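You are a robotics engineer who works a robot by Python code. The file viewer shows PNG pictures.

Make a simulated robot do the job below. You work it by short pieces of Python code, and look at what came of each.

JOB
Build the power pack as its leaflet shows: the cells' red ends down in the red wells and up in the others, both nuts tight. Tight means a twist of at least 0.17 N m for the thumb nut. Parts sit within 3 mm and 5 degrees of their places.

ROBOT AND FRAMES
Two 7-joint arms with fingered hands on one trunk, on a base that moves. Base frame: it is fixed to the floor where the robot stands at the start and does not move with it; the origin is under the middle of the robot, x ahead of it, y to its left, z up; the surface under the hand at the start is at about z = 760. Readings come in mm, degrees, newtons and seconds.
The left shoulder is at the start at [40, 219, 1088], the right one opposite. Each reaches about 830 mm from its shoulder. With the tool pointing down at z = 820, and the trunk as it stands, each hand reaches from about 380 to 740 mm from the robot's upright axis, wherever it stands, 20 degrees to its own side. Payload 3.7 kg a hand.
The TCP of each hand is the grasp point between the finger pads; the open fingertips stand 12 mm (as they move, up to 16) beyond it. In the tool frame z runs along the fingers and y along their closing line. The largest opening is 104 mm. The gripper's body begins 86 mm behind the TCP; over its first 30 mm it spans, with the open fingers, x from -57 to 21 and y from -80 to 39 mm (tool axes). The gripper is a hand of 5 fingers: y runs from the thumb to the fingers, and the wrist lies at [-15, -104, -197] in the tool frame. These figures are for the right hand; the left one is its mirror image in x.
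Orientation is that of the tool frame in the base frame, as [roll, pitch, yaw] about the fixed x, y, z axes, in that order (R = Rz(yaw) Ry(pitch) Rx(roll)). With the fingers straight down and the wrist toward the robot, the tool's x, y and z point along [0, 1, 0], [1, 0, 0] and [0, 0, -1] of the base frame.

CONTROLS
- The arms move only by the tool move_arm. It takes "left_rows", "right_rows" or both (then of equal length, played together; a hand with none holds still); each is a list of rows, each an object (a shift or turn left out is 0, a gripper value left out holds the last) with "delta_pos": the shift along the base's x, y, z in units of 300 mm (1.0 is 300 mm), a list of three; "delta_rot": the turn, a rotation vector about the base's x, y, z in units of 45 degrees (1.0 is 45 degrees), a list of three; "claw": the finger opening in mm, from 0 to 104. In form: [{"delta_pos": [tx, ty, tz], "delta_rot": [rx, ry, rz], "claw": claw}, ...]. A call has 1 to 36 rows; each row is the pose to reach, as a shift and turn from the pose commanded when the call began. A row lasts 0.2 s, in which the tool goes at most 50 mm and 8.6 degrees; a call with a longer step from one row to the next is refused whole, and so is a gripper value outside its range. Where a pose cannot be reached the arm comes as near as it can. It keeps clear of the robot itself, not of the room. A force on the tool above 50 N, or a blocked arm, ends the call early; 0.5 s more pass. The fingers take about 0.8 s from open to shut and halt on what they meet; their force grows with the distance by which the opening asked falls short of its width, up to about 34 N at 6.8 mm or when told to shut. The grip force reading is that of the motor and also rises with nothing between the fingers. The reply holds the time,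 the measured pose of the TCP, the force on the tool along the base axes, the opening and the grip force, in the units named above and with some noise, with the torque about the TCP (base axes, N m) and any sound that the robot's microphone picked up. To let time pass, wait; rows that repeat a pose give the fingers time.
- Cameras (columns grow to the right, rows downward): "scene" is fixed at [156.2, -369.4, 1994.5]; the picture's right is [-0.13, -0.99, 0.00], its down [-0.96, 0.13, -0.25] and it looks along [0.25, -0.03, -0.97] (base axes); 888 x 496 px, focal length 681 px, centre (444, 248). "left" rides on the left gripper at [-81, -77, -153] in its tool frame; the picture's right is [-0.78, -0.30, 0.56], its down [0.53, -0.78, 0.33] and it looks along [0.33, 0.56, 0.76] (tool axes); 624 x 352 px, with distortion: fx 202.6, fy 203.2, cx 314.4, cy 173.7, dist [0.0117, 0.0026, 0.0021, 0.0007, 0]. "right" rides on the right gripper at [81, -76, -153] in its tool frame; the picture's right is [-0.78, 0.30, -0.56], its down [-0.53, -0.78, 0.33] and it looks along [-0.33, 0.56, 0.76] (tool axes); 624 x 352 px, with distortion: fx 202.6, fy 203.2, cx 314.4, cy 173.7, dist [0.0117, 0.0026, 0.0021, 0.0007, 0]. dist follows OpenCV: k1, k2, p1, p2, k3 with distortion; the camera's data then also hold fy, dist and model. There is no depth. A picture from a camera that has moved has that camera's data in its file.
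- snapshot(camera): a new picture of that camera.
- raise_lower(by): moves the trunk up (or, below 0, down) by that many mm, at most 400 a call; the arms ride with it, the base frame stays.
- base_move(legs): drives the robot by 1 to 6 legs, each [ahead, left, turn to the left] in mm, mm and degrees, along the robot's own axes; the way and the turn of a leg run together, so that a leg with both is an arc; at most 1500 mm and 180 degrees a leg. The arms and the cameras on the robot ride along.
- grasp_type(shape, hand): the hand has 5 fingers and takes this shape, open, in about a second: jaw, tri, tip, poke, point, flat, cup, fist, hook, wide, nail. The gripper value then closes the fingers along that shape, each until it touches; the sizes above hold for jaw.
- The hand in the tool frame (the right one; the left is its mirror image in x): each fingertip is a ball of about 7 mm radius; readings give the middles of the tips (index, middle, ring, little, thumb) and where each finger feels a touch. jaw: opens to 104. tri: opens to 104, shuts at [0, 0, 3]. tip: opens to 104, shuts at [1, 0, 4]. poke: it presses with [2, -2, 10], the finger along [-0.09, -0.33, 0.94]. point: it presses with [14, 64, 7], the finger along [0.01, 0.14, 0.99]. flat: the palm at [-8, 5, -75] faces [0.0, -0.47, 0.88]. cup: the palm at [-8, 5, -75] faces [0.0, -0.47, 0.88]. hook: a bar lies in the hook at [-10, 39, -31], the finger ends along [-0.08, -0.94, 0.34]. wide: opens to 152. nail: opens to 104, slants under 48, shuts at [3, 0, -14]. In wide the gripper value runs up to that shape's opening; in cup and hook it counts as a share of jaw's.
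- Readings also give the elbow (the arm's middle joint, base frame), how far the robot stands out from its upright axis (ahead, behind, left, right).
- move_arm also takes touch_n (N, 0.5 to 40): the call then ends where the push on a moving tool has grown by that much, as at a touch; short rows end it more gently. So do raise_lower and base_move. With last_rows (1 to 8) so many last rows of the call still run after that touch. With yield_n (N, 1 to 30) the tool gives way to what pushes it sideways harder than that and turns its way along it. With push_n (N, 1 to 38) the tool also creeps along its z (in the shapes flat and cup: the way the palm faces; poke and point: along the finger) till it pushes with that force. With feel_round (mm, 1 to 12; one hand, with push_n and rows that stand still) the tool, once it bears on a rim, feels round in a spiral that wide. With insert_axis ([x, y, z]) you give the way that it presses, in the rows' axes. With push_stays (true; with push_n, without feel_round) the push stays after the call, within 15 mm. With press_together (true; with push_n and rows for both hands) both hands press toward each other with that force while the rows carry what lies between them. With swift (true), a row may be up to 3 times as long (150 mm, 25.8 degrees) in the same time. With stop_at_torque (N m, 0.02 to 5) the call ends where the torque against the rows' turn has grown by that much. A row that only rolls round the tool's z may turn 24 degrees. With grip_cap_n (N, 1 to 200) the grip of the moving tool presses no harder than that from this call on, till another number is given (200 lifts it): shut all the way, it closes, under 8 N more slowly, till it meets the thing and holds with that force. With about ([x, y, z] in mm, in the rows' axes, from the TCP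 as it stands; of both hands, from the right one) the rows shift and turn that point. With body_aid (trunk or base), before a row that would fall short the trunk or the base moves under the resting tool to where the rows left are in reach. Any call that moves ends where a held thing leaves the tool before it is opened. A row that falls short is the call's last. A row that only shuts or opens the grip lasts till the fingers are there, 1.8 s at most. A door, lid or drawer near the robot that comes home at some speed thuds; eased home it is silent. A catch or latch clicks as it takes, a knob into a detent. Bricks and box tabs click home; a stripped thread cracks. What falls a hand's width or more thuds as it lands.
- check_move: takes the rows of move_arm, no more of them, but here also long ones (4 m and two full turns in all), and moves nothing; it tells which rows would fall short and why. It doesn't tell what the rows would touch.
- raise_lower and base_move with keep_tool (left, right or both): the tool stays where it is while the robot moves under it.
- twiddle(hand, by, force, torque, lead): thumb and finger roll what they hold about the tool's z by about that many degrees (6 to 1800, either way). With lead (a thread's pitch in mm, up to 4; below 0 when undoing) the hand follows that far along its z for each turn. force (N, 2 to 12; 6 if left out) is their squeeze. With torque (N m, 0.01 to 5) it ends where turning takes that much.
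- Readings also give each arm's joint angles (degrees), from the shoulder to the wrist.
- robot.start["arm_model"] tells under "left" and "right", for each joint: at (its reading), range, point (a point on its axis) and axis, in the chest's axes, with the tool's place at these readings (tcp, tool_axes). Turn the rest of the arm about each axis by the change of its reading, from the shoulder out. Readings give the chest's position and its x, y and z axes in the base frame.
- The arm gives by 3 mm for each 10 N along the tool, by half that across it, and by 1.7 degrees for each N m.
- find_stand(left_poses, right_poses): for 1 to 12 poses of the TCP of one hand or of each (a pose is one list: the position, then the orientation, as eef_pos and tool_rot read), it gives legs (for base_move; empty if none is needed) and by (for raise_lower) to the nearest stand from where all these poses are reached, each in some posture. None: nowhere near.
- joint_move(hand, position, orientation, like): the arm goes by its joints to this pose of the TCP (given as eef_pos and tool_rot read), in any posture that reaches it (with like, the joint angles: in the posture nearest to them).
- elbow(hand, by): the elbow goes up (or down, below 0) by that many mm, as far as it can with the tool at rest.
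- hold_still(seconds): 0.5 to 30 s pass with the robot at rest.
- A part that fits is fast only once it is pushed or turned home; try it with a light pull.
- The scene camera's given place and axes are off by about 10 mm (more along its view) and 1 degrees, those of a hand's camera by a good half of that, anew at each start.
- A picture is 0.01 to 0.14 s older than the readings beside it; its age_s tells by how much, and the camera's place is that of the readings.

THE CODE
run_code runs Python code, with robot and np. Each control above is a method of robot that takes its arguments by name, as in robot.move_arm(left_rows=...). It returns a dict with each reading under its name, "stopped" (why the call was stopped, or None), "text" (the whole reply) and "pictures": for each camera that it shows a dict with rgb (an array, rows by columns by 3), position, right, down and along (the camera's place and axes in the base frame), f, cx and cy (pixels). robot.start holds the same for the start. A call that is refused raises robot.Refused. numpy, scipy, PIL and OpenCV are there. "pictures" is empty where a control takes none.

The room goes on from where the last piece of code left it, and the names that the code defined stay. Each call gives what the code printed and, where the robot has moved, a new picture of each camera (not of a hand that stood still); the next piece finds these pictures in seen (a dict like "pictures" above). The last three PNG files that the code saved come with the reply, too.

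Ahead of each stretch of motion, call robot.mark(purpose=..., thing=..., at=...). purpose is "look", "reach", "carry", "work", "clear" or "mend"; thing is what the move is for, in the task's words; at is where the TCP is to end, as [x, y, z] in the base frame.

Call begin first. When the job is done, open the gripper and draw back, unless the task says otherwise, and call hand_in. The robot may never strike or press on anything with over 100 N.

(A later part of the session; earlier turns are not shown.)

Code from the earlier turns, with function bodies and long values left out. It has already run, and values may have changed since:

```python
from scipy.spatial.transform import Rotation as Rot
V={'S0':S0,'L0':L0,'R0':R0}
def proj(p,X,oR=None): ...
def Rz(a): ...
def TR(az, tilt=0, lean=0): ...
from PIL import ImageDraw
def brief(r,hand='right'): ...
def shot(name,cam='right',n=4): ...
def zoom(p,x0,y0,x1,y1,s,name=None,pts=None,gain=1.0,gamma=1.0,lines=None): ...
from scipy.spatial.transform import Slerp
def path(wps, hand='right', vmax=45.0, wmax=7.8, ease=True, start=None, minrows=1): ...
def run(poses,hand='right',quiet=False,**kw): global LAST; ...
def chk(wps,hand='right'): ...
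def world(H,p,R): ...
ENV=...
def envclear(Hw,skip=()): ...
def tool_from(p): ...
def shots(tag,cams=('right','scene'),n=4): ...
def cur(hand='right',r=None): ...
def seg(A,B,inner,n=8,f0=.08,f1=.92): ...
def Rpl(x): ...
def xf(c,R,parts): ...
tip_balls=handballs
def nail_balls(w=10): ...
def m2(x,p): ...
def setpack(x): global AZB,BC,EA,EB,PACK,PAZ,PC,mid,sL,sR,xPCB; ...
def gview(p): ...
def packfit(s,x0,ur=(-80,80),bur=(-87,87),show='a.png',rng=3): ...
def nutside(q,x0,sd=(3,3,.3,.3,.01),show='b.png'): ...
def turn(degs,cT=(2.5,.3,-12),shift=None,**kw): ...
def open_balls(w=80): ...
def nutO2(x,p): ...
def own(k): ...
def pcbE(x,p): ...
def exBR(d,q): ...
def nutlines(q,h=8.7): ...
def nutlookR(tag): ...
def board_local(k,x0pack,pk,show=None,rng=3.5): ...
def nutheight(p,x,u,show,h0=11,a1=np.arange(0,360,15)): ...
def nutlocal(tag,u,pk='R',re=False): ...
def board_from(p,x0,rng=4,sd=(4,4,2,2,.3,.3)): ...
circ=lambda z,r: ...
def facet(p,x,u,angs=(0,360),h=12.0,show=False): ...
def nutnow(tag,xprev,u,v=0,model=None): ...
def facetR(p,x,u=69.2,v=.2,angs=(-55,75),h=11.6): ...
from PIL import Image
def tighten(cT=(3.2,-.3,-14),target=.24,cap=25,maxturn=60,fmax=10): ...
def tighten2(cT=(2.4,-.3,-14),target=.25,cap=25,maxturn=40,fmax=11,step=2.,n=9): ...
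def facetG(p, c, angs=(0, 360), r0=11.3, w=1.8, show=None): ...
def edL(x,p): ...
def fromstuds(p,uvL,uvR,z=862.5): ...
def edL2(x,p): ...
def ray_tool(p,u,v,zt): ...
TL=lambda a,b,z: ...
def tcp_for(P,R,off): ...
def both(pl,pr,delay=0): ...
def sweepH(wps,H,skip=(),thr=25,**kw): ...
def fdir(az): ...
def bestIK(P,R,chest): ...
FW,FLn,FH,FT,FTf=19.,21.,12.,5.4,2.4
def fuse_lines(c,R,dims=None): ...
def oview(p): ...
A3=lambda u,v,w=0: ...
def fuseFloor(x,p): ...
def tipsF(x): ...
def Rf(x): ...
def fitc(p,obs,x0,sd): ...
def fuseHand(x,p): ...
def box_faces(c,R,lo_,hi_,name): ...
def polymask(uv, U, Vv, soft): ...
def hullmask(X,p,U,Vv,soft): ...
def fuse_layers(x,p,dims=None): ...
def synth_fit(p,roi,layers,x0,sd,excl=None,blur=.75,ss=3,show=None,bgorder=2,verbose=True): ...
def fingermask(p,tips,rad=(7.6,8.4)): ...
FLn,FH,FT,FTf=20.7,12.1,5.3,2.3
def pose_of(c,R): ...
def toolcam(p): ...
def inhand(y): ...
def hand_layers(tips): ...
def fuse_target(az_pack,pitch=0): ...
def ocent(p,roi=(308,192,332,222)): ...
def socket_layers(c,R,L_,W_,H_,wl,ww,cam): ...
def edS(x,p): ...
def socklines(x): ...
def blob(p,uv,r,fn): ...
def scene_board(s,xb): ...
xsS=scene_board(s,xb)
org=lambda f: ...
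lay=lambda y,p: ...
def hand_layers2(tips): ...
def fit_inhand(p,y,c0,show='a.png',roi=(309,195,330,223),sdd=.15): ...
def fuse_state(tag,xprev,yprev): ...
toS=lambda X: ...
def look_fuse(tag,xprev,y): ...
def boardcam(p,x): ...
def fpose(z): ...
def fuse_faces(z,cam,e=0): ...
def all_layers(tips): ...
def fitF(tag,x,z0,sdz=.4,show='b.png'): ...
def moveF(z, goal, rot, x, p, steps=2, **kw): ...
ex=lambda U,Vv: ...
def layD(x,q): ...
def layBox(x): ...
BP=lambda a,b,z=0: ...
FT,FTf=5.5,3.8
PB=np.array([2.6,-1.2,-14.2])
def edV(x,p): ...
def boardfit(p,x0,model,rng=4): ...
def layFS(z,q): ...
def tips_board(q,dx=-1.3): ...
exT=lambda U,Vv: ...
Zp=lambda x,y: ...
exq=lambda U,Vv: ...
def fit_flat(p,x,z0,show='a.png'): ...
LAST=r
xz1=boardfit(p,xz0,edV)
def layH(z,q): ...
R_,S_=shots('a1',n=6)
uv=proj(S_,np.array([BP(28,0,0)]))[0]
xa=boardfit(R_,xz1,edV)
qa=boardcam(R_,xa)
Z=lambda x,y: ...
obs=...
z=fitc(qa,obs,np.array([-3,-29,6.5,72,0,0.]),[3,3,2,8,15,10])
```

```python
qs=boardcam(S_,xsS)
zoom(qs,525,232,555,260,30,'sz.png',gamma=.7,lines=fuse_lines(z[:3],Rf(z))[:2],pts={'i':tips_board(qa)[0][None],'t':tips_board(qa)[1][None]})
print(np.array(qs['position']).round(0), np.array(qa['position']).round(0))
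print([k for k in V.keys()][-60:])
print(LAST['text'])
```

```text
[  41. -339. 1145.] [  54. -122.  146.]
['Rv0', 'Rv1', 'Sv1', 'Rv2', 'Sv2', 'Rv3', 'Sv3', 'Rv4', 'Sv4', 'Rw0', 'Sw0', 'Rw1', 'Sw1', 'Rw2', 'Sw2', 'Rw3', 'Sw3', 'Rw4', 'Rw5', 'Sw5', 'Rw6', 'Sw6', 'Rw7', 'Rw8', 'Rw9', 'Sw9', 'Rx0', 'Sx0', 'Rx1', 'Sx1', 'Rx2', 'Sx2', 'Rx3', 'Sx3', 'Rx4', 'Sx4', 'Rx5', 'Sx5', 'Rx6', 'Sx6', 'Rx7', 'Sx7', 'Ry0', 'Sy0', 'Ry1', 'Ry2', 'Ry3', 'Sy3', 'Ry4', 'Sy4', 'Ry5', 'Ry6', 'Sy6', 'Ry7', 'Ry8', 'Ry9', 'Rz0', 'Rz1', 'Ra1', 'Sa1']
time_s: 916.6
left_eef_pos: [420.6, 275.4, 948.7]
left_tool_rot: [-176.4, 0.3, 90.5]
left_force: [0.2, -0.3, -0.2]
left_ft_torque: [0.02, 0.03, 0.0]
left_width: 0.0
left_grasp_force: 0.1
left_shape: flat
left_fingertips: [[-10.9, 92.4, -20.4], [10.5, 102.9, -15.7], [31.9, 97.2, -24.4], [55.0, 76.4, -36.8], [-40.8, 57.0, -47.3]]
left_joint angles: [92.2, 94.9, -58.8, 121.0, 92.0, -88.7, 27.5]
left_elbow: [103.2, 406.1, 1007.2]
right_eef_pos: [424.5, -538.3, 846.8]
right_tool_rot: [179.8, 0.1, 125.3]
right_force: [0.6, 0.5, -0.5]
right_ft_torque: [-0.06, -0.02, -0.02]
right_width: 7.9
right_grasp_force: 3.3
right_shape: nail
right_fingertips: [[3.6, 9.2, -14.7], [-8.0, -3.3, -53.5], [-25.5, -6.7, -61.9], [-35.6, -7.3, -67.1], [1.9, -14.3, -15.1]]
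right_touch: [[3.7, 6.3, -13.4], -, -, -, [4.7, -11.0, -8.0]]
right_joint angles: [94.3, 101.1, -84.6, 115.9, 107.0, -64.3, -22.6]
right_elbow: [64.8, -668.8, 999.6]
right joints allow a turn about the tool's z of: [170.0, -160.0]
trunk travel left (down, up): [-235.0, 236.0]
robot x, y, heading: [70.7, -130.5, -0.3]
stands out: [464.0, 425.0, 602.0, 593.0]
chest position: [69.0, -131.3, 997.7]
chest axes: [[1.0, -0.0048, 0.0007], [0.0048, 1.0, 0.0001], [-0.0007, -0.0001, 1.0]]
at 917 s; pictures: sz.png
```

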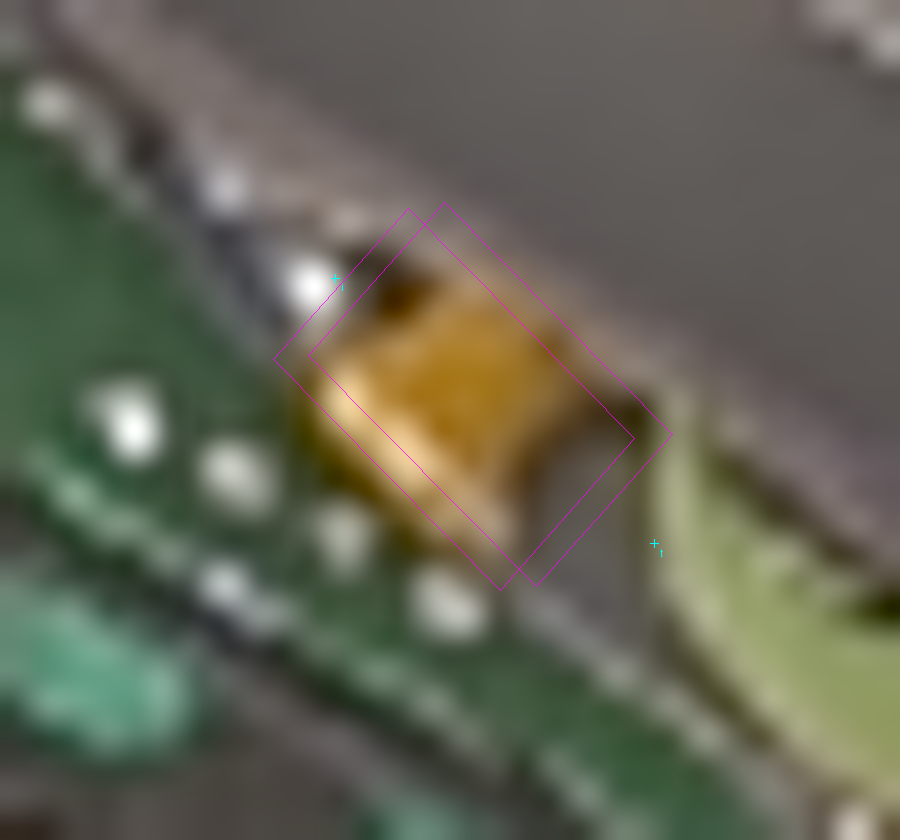

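```python
def crop(name,P,half=(30,22),s=9,gamma=.6):
    p=V[name]; uv=proj(p,np.array([P]))[0]; x0,y0=int(uv[0])-half[0],int(uv[1])-half[1]
    im=zoom(p,x0,y0,x0+2*half[0],y0+2*half[1],s,gamma=gamma); ImageDraw.Draw(im).text((4,4),name,fill=(255,255,0)); return im
def sheet(ims,ncol,fn):
    w,h=ims[0].size; S=Image.new('RGB',(w*ncol,h*((len(ims)+ncol-1)//ncol)))
    for i,im in enumerate(ims): S.paste(im,((i%ncol)*w,(i//ncol)*h))
    S.save(fn)
sheet([crop(n,BP(28,3,10),s=7) for n in ['Rv4','Rw0','Rw2','Rw4','Rw6','Rw8','Rw9','Rx0','Rx1']],3,'a.png')
sheet([crop(n,BP(28,-5,5),s=7) for n in ['Rx2','Rx4','Rx6','Ry0','Ry2','Ry4','Ry6','Ry8','Rz0']],3,'b.png')
```

```text
Traceback (most recent call last):
  File "code423", line 8, in <module>
    sheet([crop(n,BP(28,3,10),s=7) for n in ['Rv4','Rw0','Rw2','Rw4','Rw6','Rw8','Rw9','Rx0','Rx1']],3,'a.png')
           ~~~~^^^^^^^^^^^^^^^^^^^
  File "code423", line 3, in crop
    im=zoom(p,x0,y0,x0+2*half[0],y0+2*half[1],s,gamma=gamma); ImageDraw.Draw(im).text((4,4),name,fill=(255,255,0)); return im
  File "code11", line 4, in zoom
    im=cv2.resize(src,None,fx=s,fy=s,interpolation=cv2.INTER_CUBIC)
cv2.error: OpenCV(4.12.0) /io/opencv/modules/imgproc/src/resize.cpp:4208: error: (-215:Assertion failed) !ssize.empty() in function 'resize'
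at 917 s; pictures: none, as the robot has not moved
```

```python
def cr(n,P,**k):
    try: return crop(n,P,**k)
    except Exception as e: return Image.new('RGB',(60*7,44*7))
sheet([cr(n,BP(28,3,10),s=7) for n in ['Rw2','Rw3','Rw4','Rw6','Rw7','Rw8','Rw9','Rx0','Rx1']],3,'a.png')
sheet([cr(n,BP(28,-5,5),s=7) for n in ['Rx2','Rx4','Rx6','Ry0','Ry2','Ry4','Ry6','Ry8','Rz0']],3,'b.png')
```

```text
at 917 s; pictures: a.png, b.png
```

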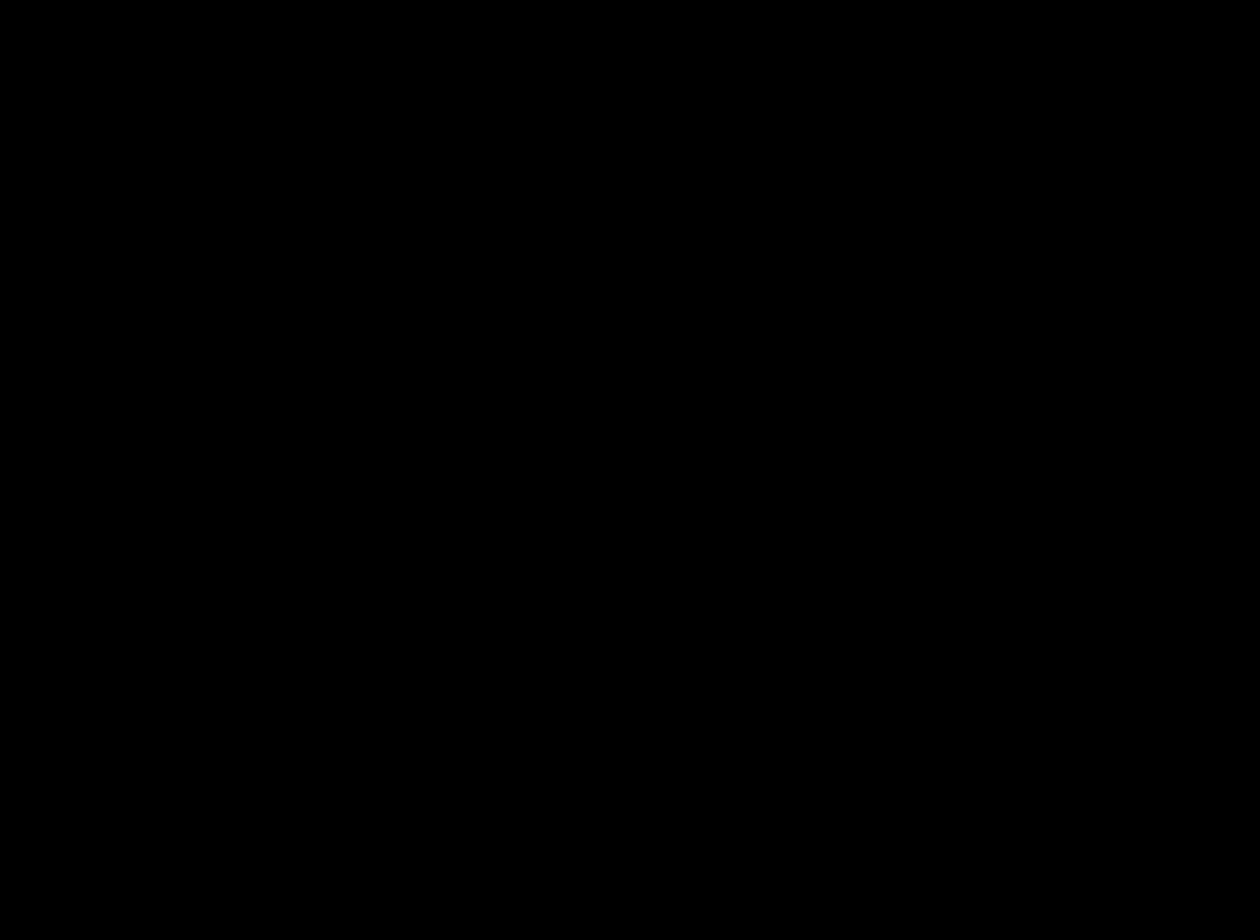

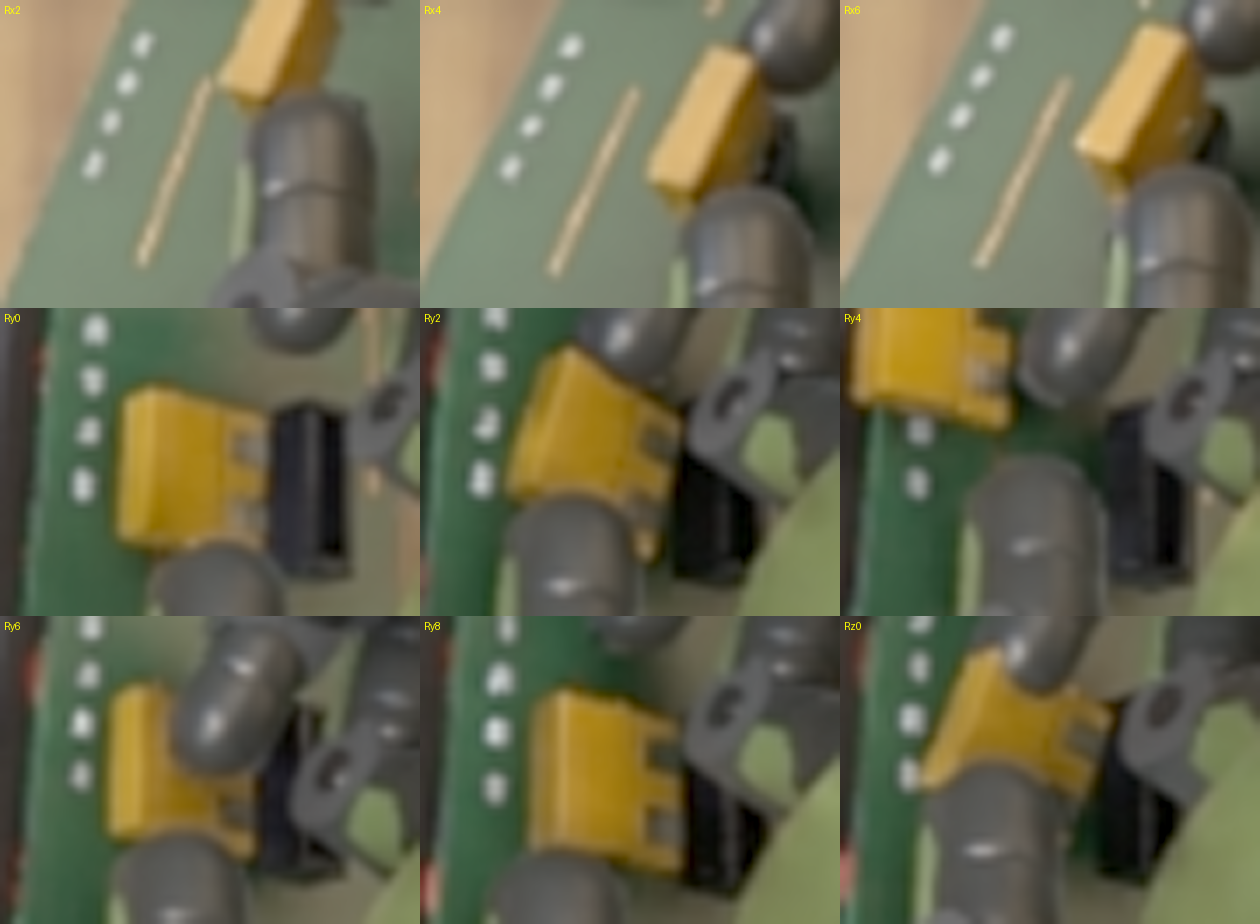

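```python
print(ENV)
tq,Rq=qa['rt']; cF=(z[:3]-tq)@Rq; RF=Rq.T@Rf(z); print('in hand',cF.round(1),RF.round(2))
def SK(x): Rb=Rz(x[3]); return x[:3]+Rb@[28,10,0],Rb
oS,RS=SK(xa); print(oS)
def pose_for(c,Rfb,cF,RF,o=None,Rb=None):
    o=oS if o is None else o; Rb=RS if Rb is None else Rb
    R=Rb@Rfb@RF.T; return o+Rb@np.array(c,float)-R@cF,R
for roll in (19,8,0):
    g,Rg=pose_for([-11,1,15],Rf([0,0,0,0,0,roll]),cF,RF); print(roll,g.round(1),Rot.from_matrix(Rg).as_euler('xyz',degrees=True).round(1))
    p0,R0=cur(); w=[(p0+[0,0,11],R0,None),(g+[0,0,3],Rg,None)]; chk(w); sweepH(w,nail_balls(8))
```

```text
{'cover': ('b', array([650.2,  -3. , 871.7]), -12.7, 87.5, 43, 872), 'handle': ('b', array([650.18,  -2.97, 871.72]), -12.7, 42, 8, 897), 'holder': ('b', array([ 454.56, -525.9 ,    0.  ]), np.float64(-39.58375946720814), 56, 30, 782.5), 'bin': ('b', array([ 830., -250.,    0.]), -12.5, 350, 140, 880), 'table': ('b', array([ 600., -450.,    0.]), -12.5, 650, 310, 763.2), 'base': ('b', array([ 454.56, -525.9 ,    0.  ]), np.float64(-39.58375946720814), 87, 45.5, 772.75), 'plate': ('b', array([ 454.56, -525.9 ,    0.  ]), np.float64(-39.58375946720814), 79, 30, 843), 'ribR': ('b', array([ 552.42, -121.66,  774.05]), -12.7, 4, 90, 772), 'rib3': ('b', array([ 537.47, -187.99,  774.05]), -12.7, 4, 90, 772), 'pcb': ('b', array([ 453.69, -527.1 ,  849.41]), np.float64(-39.794409726664384), 79, 30, np.float64(849.4083839787418)), 'socket': ('b', array([ 443.45, -555.02,  849.41]), np.float64(-39.794409726664384), 12, 4.5, np.float64(858.4083839787418)), 'nutL': ('c', array([ 498.88, -472.86,  849.41]), 11.6, np.float64(861.4083839787418)), 'ribL': ('b', array([521.23, -20.2 ,   0.  ]), -12.7, 4, 37, 772), 'rimF': ('b', array([684.43, -69.28,   0.  ]), -12.7, 215, 3, 784), 'rimN':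 ('b', array([398.6 ,  -4.87,   0.  ]), -12.7, 215, 3, 784), 'floor': ('b', array([542.  , -37.19,   0.  ]), -12.7, 215, 145, 764.7), 'cellribs': ('b', array([436.41,  17.36,   0.  ]), -12.7, 160, 20, 771), 'nutR': ('c', array([ 409.4 , -580.27,  849.41]), 11.6, np.float64(861.4083839787418)), 'rimR': ('b', array([ 494.3 , -248.88,    0.  ]), -12.7, 3, 148, 784), 'usb1': ('b', array([ 443.44, -504.25,  849.41]), np.float64(-39.794409726664384), 7.2, 7.5, np.float64(858.4083839787418)), 'usb2': ('b', array([ 458.81, -485.81,  849.41]), np.float64(-39.794409726664384), 7.2, 7.5, np.float64(858.4083839787418)), 'ind': ('b', array([ 482.88, -512.37,  849.41]), np.float64(-39.794409726664384), 5.5, 5.5, np.float64(855.4083839787418))}
in hand [  6.7  -1.2 -10.9] [[-1.    0.06 -0.06]
 [ 0.07  0.95 -0.31]
 [ 0.04 -0.32 -0.95]]
[ 444.17 -553.5   849.73]
19 [ 448.  -551.7  854.1] [179.4   2.2  45.5]
every row is in reach
clear {'plate': (15.7, 0.02), 'pcb': (9.3, 0.02), 'socket': (6.1, 0.76), 'nutR': (11.7, 0.02), 'usb1': (9.5, 0.02)}
8 [ 446.4 -550.4  854.1] [-169.6    2.9   46. ]
every row is in reach
clear {'plate': (15.6, 0.02), 'pcb': (9.2, 0.02), 'socket': (4.3, 0.86), 'nutR': (11.6, 0.02), 'usb1': (9.4, 0.02), 'usb2': (25.0, 0.02)}
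0 [ 445.3 -549.5  854.4] [-161.6    3.4   46.4]
every row is in reach
clear {'plate': (15.7, 0.02), 'pcb': (9.3, 0.02), 'socket': (3.0, 0.86), 'nutR': (11.7, 0.02), 'usb1': (9.4, 0.02)}
at 917 s; pictures: scene
```

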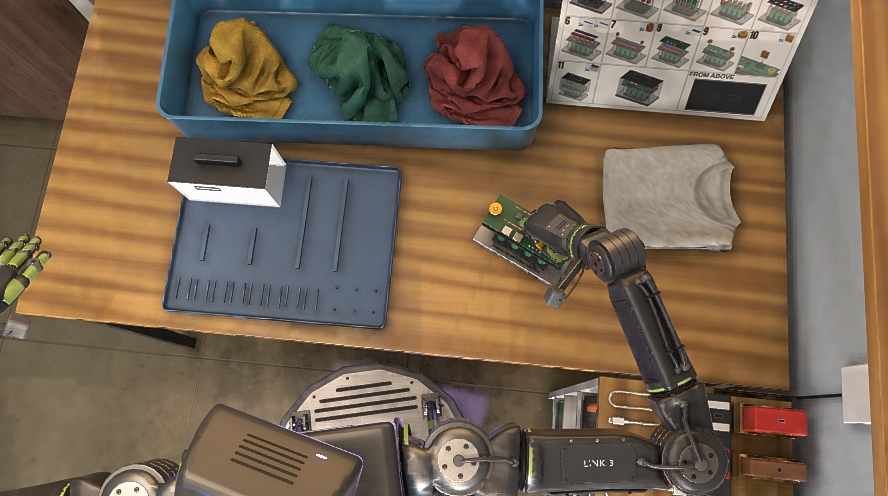

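```python
ch=np.array(LAST['chest position']) if 'chest position' in LAST else np.array([69,-131.3,997.7])
AZ=xa[3]+90
PT=np.array([.3,-1,3.5])
for shape,H,off in (('tip',tip_balls(22),PT),('nail',nail_balls(22),PB)):
  for tilt in (60,65,70,75,80):
    for lean in (0,):
      R=TR(AZ,tilt,lean); g=tcp_for(oS+RS@[-7,0,11.75],R,off); ik=bestIK(g,R,ch)
      cl={k:round(float(v),1) for k,v in envclear(world(H,g,R)).items() if v<10}
      R2=TR(AZ+90,tilt-90); g2=tcp_for(oS+RS@[0,0,17],R2,off); ik2=bestIK(g2,R2,ch)
      print(shape,tilt,g.round(0),np.round(ik[0]),np.round(ik[1:],1),cl,'| ins',np.round(ik2[0]),np.round(ik2[1:],1))
```

```text
tip 60 [ 451. -547.  863.] [  33.   -8.    7.  113.  -81. -100.  -37.] [ 0.   0.  15.1] {'pcb': 4.1, 'socket': 6.3, 'usb1': 4.6} | ins [ 92.  81. -86.  76. -45.  93. 139.] [ 0.   0.  21.9]
tip 65 [ 451. -546.  863.] [ 32.  -7.   5. 111. -83. -99. -37.] [ 0.   0.  15.9] {'pcb': 4.1, 'socket': 6.3, 'usb1': 2.8, 'usb2': 10.0} | ins [ 89.  83. -81.  81. -48.  90. 139.] [ 0.   0.  24.7]
tip 70 [ 452. -546.  863.] [ 30.  -6.   4. 110. -86. -98. -37.] [ 0.   0.  16.7] {'pcb': 4.0, 'socket': 6.3, 'usb1': 1.0, 'usb2': 6.1} | ins [ 85.  85. -75.  85. -52.  87. 139.] [ 0.   0.  27.5]
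tip 75 [ 452. -546.  863.] [ 28.  -6.   2. 108. -88. -97. -37.] [ 0.   0.  17.5] {'pcb': 4.0, 'socket': 6.3, 'nutL': 4.7, 'usb1': -1.0, 'usb2': 1.4} | ins [ 77.  88. -66.  90. -55.  84. 139.] [ 0.   0.  30.5]
tip 80 [ 452. -546.  862.] [ 27.  -5.   1. 106. -90. -96. -37.] [ 0.   0.  18.4] {'pcb': 4.0, 'socket': 6.3, 'nutL': -1.9, 'usb1': -3.0, 'usb2': -3.9} | ins [ 27.  90. -15.  94. 123. -81. -41.] [ 0.   0.  33.9]
nail 60 [ 441. -559.  857.] [ 32.  -7.   9. 115. -79. -98. -37.] [ 0.   0.  15.9] {'pcb': 4.2, 'socket': 7.2, 'usb1': 5.9} | ins [ 86.  82. -83.  78. -45.  91. 138.] [ 0.   0.  24.4]
nail 65 [ 441. -560.  858.] [ 30.  -6.   7. 114. -82. -97. -37.] [ 0.   0.  16.7] {'pcb': 4.2, 'socket': 7.2, 'usb1': 4.2, 'usb2': 7.0} | ins [ 83.  84. -77.  83. -48.  88. 138.] [ 0.   0.  27.2]
nail 70 [ 440. -560.  859.] [ 28.  -5.   5. 112. -84. -96. -38.] [ 0.   0.  17.5] {'pcb': 4.1, 'socket': 7.2, 'usb1': 2.4, 'usb2': 2.9} | ins [ 78.  86. -71.  87. -51.  85. 138.] [ 0.   0.  30.2]
nail 75 [ 440. -560.  860.] [ 27.  -5.   4. 111. -86. -95. -38.] [ 0.   0.  18.4] {'pcb': 4.1, 'socket': 7.2, 'nutL': 3.1, 'usb1': 0.6, 'usb2': -1.3} | ins [ 68.  88. -61.  91. -54.  82. 137.] [ 0.   0.  33.4]
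nail 80 [ 440. -560.  862.] [ 25.  -4.   2. 109. -89. -94. -38.] [ 0.   0.  19.3] {'plate': 9.9, 'pcb': 3.5, 'socket': 7.2, 'nutL': -4.6, 'usb1': -1.4, 'usb2': -5.5} | ins [ 49.  91. -41.  95. 124. -77. -44.] [ 0.   0.  37.6]
at 917 s; pictures: none, as the robot has not moved
```

```python
g,Rg=pose_for([-11,1,17],Rf([0,0,0,0,0,3]),cF,RF); p0,R0=cur()
robot.mark(purpose='mend',thing='fuse',at=g.round(0).tolist())
Rm=Slerp([0,1],Rot.from_matrix([R0,Rg]))(.06).as_matrix()
ps=path([(p0+[0,0,7],R0,None),(p0+[0,0,13],Rm,None),(g,Rg,None)],vmax=6,wmax=5); print(len(ps))
r=run(ps)
R_,S_=shots('a2',n=6)
uv=proj(R_,np.array([cur()[0]+cur()[1]@[2.6,-1.2,-14]]))[0]
Image.fromarray(R_['rgb']).resize((1248,704),Image.LANCZOS).save('r.png')
zoom(R_,294,185,362,245,16,'rz.png',gamma=.55)
```

```text
19
t 920.8 stopped: None | pos [446.6, -552.6, 856.7] rot [-164.3, 3.6, 46.3] F [-0.2, -0.3, 0.6] T [0.0, 0.02, 0.0] w 7.8 gf 2.8
  q [89.5, 82.8, -73.9, 116.4, 75.1, -101.9, 72.4] tips [2.9, 9.1, -12.6] [1.7, -12.4, -14.6] chest [68.4, -130.8, 997.7]
  >> right_touch: [[2.9, 8.9, -12.8], -, -, -, [2.1, -9.9, -7.8]]
  >> right joints allow a turn about the tool's z of: [100.0, -150.0]
at 921 s; pictures: scene, right, r.png, rz.png
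```

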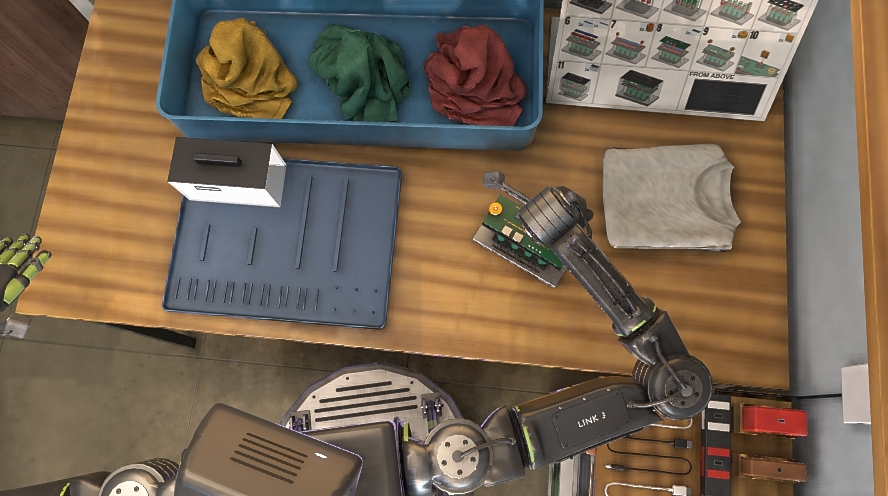

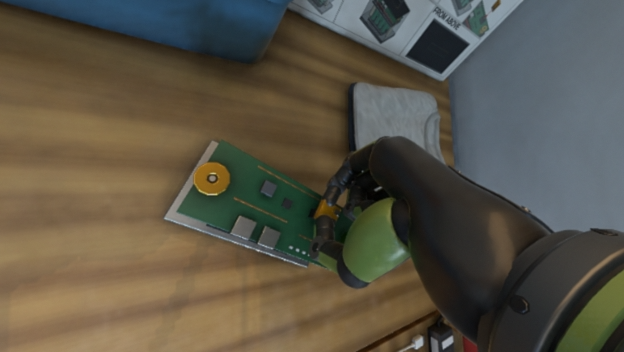

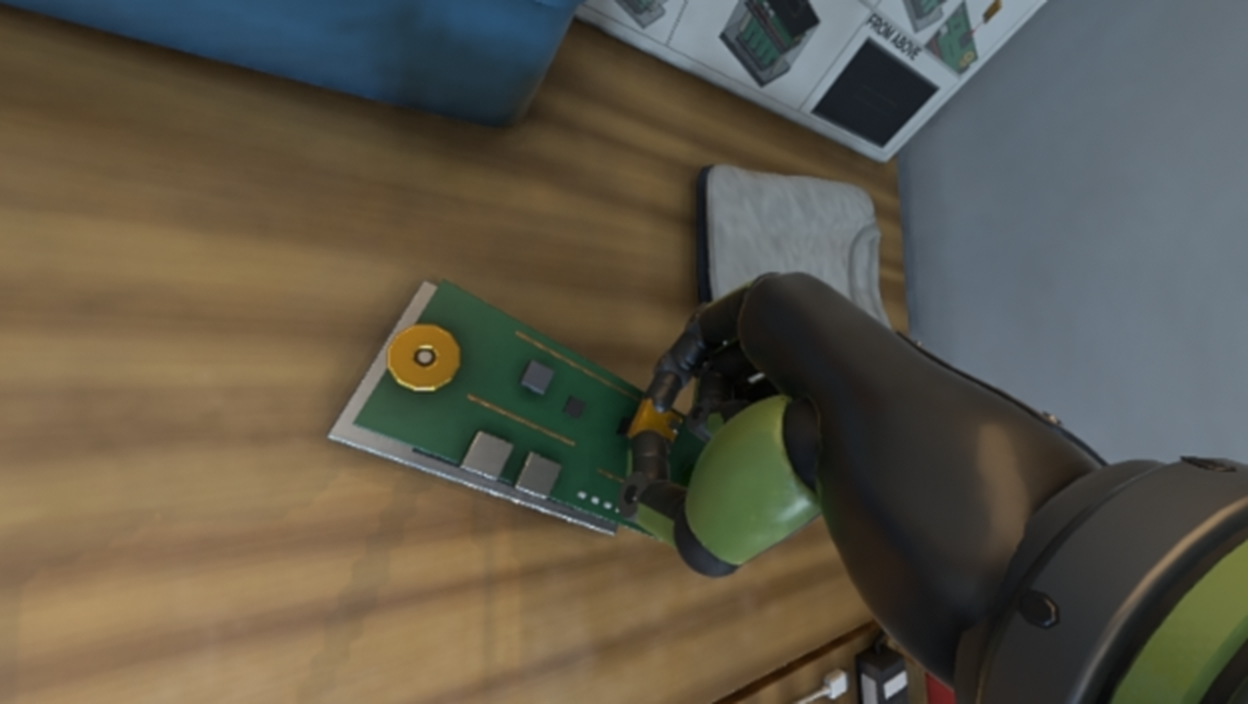

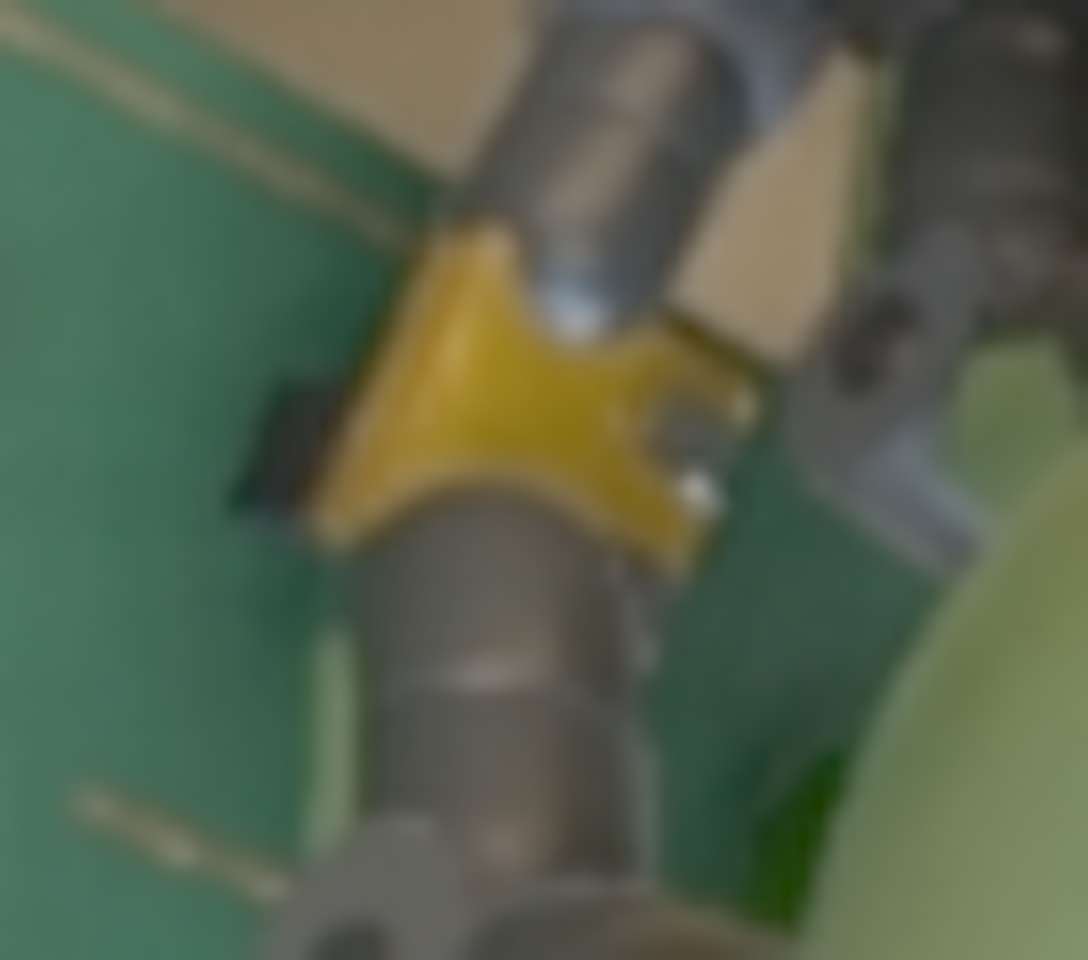

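```python
def edT(x,p):
    L,W=79,30
    return xf(x[:3],Rpl(x),[seg(A3(-L+2,W),A3(8,W),A3(0,-3),22),seg(A3(-L+2,-W),A3(-47,-W),A3(0,3),9),seg(A3(2,-W),A3(28,-W),A3(0,3),7),seg(A3(-L,-W+2),A3(-L,-12),A3(3,0),6),seg(A3(-L,12),A3(-L,W-2),A3(3,0),6)])
xa2=boardfit(R_,xa,edT); qa2=boardcam(R_,xa2); tq,Rq=qa2['rt']; c=tq+Rq@cF; Rfb=Rq@RF
print('fuse',c.round(1),Rot.from_matrix(Rfb).as_euler('ZYX',degrees=True).round(1),'tips',[t.round(1) for t in tips_board(qa2)])
Rb=Rpl(xa2); rect=[xa2[:3]+np.array([[-79,-30,0],[79,-30,0],[79,30,0],[-79,30,0],[-79,-30,0]])@Rb.T]
zoom(R_,160,130,380,280,5,'r.png',gamma=.7,lines=rect+socklines(xa2))
zoom(R_,294,185,362,245,16,'rz.png',gamma=.55,lines=socklines(xa2)+[xa2[:3]+(L+[28,10,0])@Rb.T for L in fuse_lines(c,Rfb)[:2]+fuse_lines(c,Rfb)[6:8]])
```

```text
fit [ 452.4  -526.81  849.98 -129.95   -0.55   -0.37] +- [0.07 0.07 0.32 0.08 0.3  0.26] n [50] rms 0.09
fuse [-12.4   4.   17. ] [-0.4  0.2  3.2] tips [array([-6.6, 14. , 16.2]), array([-7.1, -6.2, 23.9])]
at 921 s; pictures: r.png, rz.png
```

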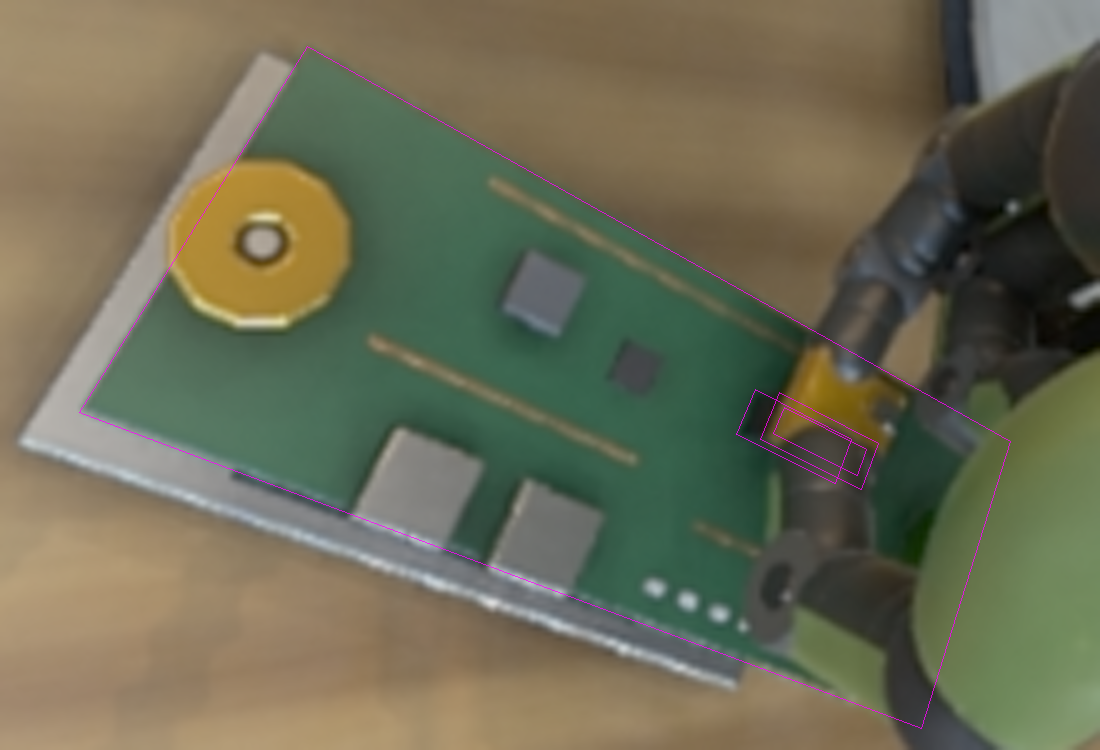

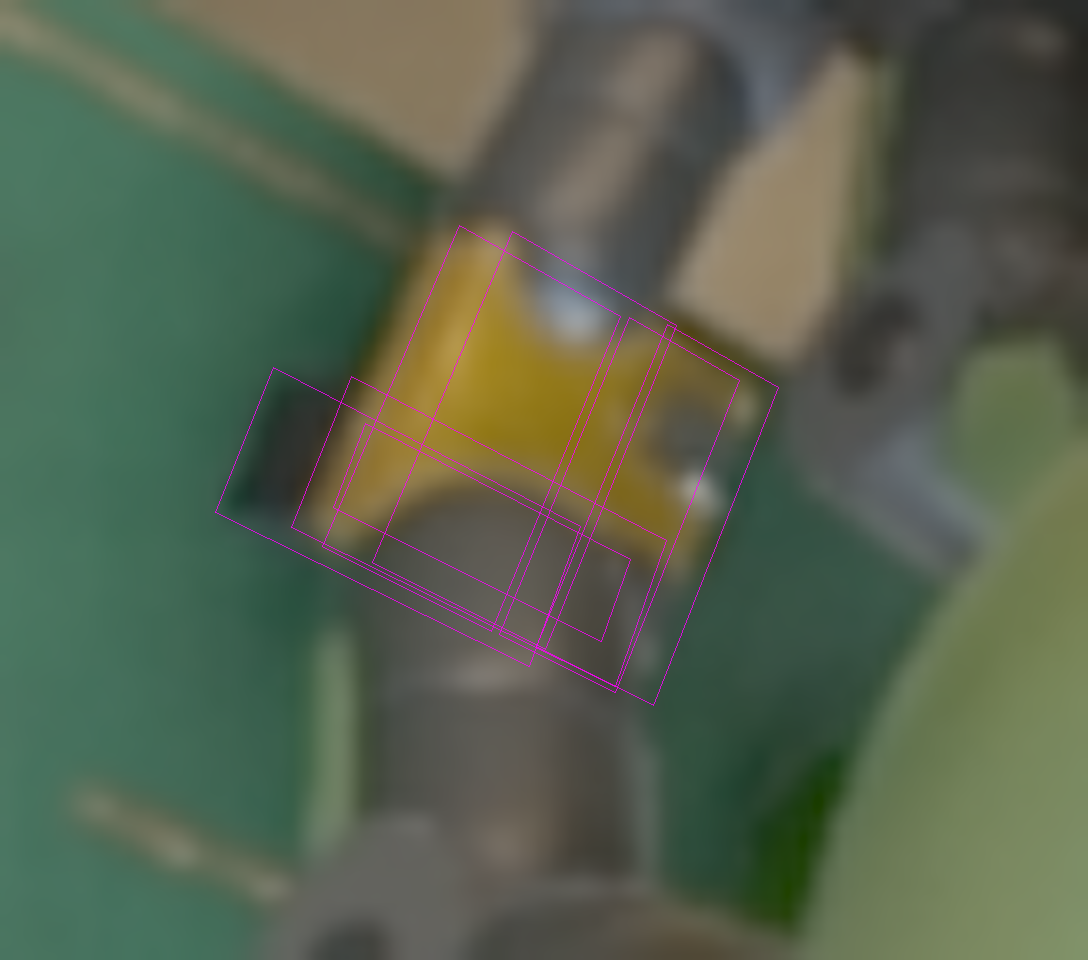

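```python
p0,R0=cur(); Rb=Rz(xa2[3]); d=Rb@np.array([-10.3-c[0],.8-c[1],0])
robot.mark(purpose='mend',thing='fuse',at=(p0+d+[0,0,-5.3]).round(0).tolist())
ps=[(p0+d*.6+[0,0,-.3],R0,None),(p0+d+[0,0,-1],R0,None)]+[(p0+d+[0,0,-k],R0,None) for k in (2,2.8,3.5,4.2,4.8,5.3)]
r=run(ps,touch_n=1.2)
def meas(tag,x0,model,cF_=None,RF_=None,n=6):
    R_=shot('R'+tag,'right',n); R_['rt']=tool_from(R_); x=boardfit(R_,x0,model); q=boardcam(R_,x); tq,Rq=q['rt']
    print('tips',[t.round(1) for t in tips_board(q)])
    if cF_ is not None: c=tq+Rq@cF_; print('fuse',c.round(1),Rot.from_matrix(Rq@RF_).as_euler('ZYX',degrees=True).round(1))
    return R_,x,q
SL=[np.array([[-l,-w,z_],[l,-w,z_],[l,w,z_],[-l,w,z_],[-l,-w,z_]],float) for l,w,z_ in ((12,4.5,9),(10,2.5,9),(12,4.5,0))]
R_,xa3,qa3=meas('a3',xa2,edT,cF,RF)
zoom(qa3,294,185,362,245,16,'rz.png',gamma=.55,lines=SL)
```

```text
t 922.9 stopped: None | pos [442.8, -550.1, 853.5] rot [-164.3, 3.3, 46.3] F [1.2, -1.2, 3.5] T [0.02, 0.0, 0.0] w 6.0 gf 2.8
  q [89.0, 83.4, -74.0, 117.5, 74.9, -101.2, 72.9] tips [5.5, 8.7, -13.6] [2.0, -14.4, -14.0] chest [68.3, -130.8, 997.7]
  >> right joints allow a turn about the tool's z of: [100.0, -150.0]
fit [ 453.78 -526.88  850.17 -129.92   -0.55   -0.36] +- [0.07 0.07 0.32 0.08 0.3  0.26] n [50] rms 0.06
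tips [array([-8.9, 10.3, 14.3]), array([ -7.2, -12.1,  20.8])]
fuse [-12.1   0.2  14.1] [-0.2  0.1  3.3]
at 923 s; pictures: scene, right, rz.png
```

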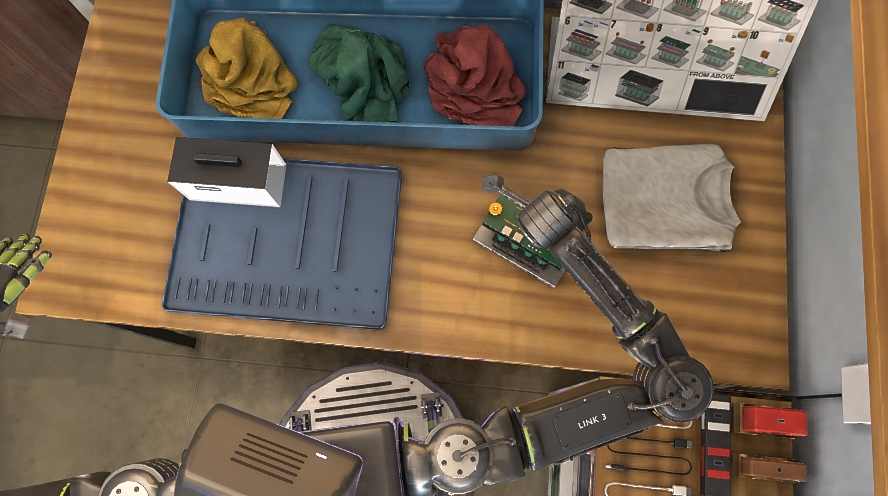

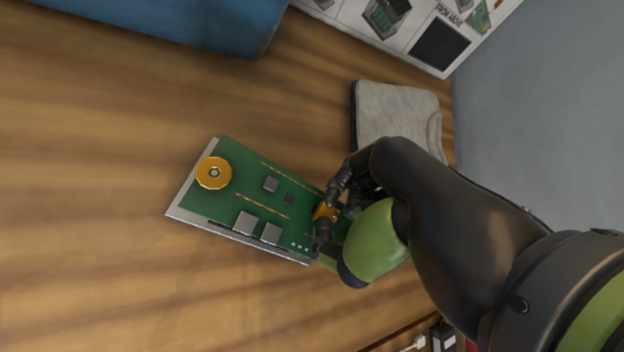

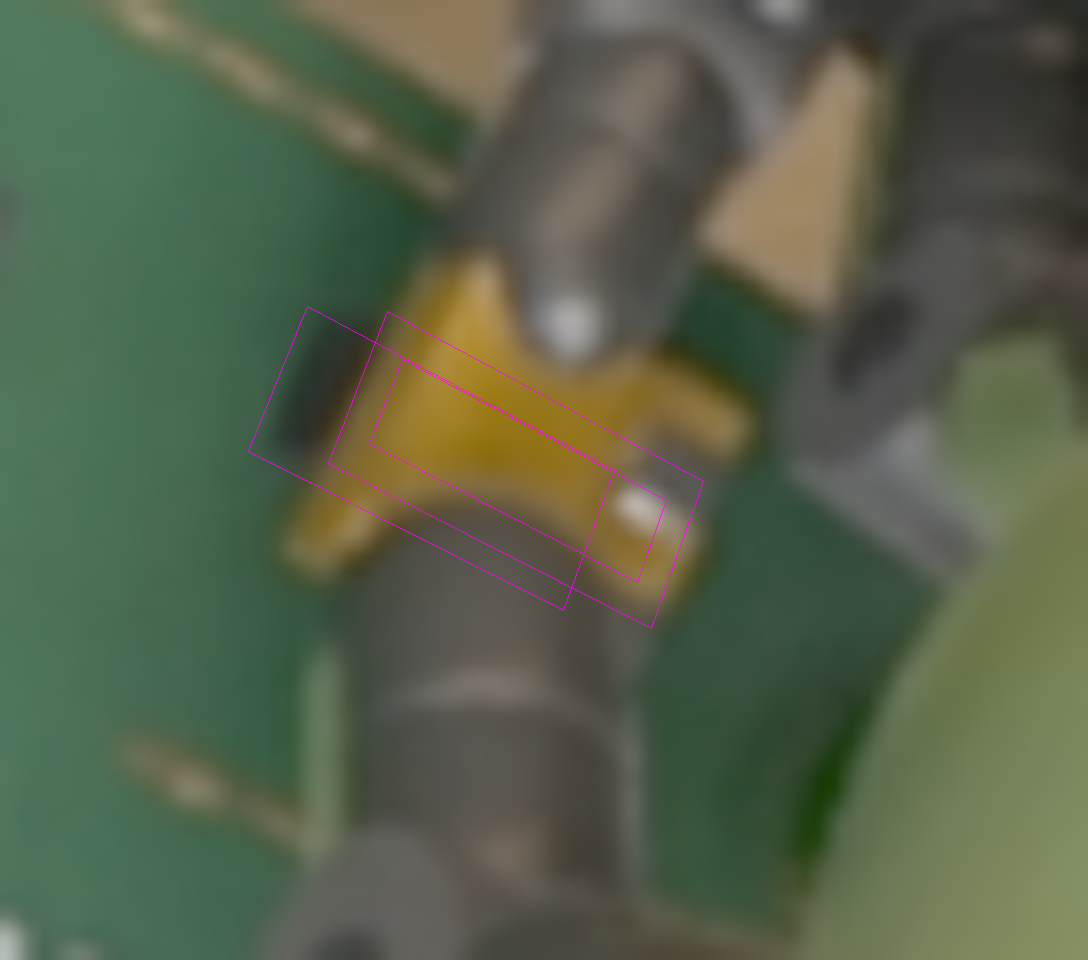

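```python
Z=lambda x,y:(294+(x+.5)/16-.5,185+(y+.5)/16-.5)
obs=[((0,-9.5,-2.75),Z(278,562)),((0,-9.5,2.75),Z(335,580)),((0,9.5,-2.75),Z(432,262)),((0,9.5,2.75),Z(492,255)),((20.7,9.5,1.9),Z(758,412)),((14.7,7,1.9),Z(648,425)),((20.7,7,1.9),Z(735,462)),((14.7,2,1.9),Z(610,498)),((20.7,2,1.9),Z(700,540))]
z3=fitc(qa3,obs,np.array([-12,-1,13,0,0,3.]),[3,3,1.5,8,10,10])
zoom(qa3,294,185,362,245,16,'rz.png',gamma=.55,lines=SL[:1]+fuse_lines(z3[:3],Rf(z3))[:2]+fuse_lines(z3[:3],Rf(z3))[6:8])
print(LAST['text'].split('right_eef_pos')[1][:600])
```

```text
fit [-12.   -1.2  12.7  -1.8  -0.4   5. ] +- [0.8 0.3 1.2 0.8 1.5 2.1] res [ 0.4  0.2 -0.2  0.2  0.2 -0.8 -0.5  0.2 -0.5  0.6  0.4 -0.6 -0.2 -0.   0.5  0.  -0.2  0.2]
: [442.8, -550.1, 853.5]
right_tool_rot: [-164.3, 3.3, 46.3]
right_force: [1.2, -1.2, 3.5]
right_ft_torque: [0.02, 0.0, 0.0]
right_width: 6.0
right_grasp_force: 2.8
right_shape: nail
right_fingertips: [[5.5, 8.7, -13.6], [-8.0, -3.3, -53.5], [-24.3, -6.3, -61.7], [-35.6, -7.3, -67.1], [2.0, -14.4, -14.0]]
right_joint angles: [89.0, 83.4, -74.0, 117.5, 74.9, -101.2, 72.9]
right_elbow: [161.6, -662.0, 1003.1]
right joints allow a turn about the tool's z of: [100.0, -150.0]
trunk travel left (down, up): [-235.0, 236.0]
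robot x, y, heading: [70.7, -130.5, -0.3]
stands out: [464.0, 425.0, 602.0, 59
at 923 s; pictures: rz.png
```

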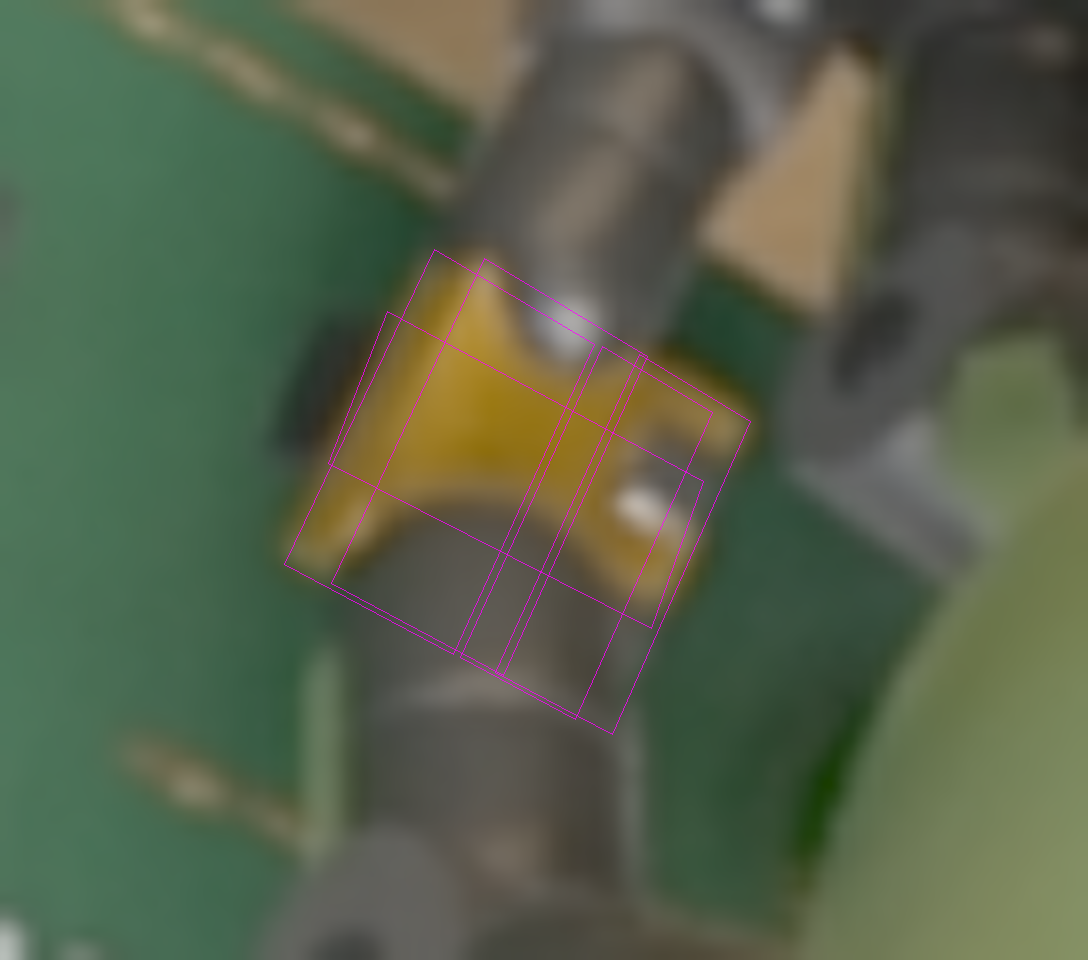

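```python
p0,R0=cur()
robot.mark(purpose='mend',thing='fuse',at=p0.round(0).tolist())
rows=[{'delta_pos':[0,0,dz/300],'claw':c_} for dz,c_ in ((.6,9.5),(1,13),(1,16.5),(1.2,20),(1.5,25),(2,30))]
r=robot.move_arm(right_rows=rows); LAST=r; brief(r,'right')
R_,xa4,qa4=meas('a4',xa3,edT)
zoom(qa4,294,185,362,245,16,'rz.png',gamma=.55,lines=SL[:1])
```

```text
t 925.1 stopped: None | pos [442.5, -551.8, 852.7] rot [-164.2, 3.5, 46.2] F [0.7, -0.1, 0.8] T [-0.04, 0.02, 0.02] w 29.6 gf 0.1
  q [89.1, 83.4, -73.9, 117.4, 75.0, -101.5, 72.8] tips [1.8, 22.8, -13.1] [1.9, -23.6, -15.5] chest [68.3, -130.8, 997.7]
  >> right joints allow a turn about the tool's z of: [100.0, -150.0]
fit [ 452.66 -526.98  850.53 -129.98   -0.54   -0.37] +- [0.07 0.07 0.32 0.08 0.3  0.26] n [50] rms 0.07
tips [array([-3.5, 23.6, 10.6]), array([ -7.2, -20.4,  25. ])]
at 925 s; pictures: scene, right, rz.png
```

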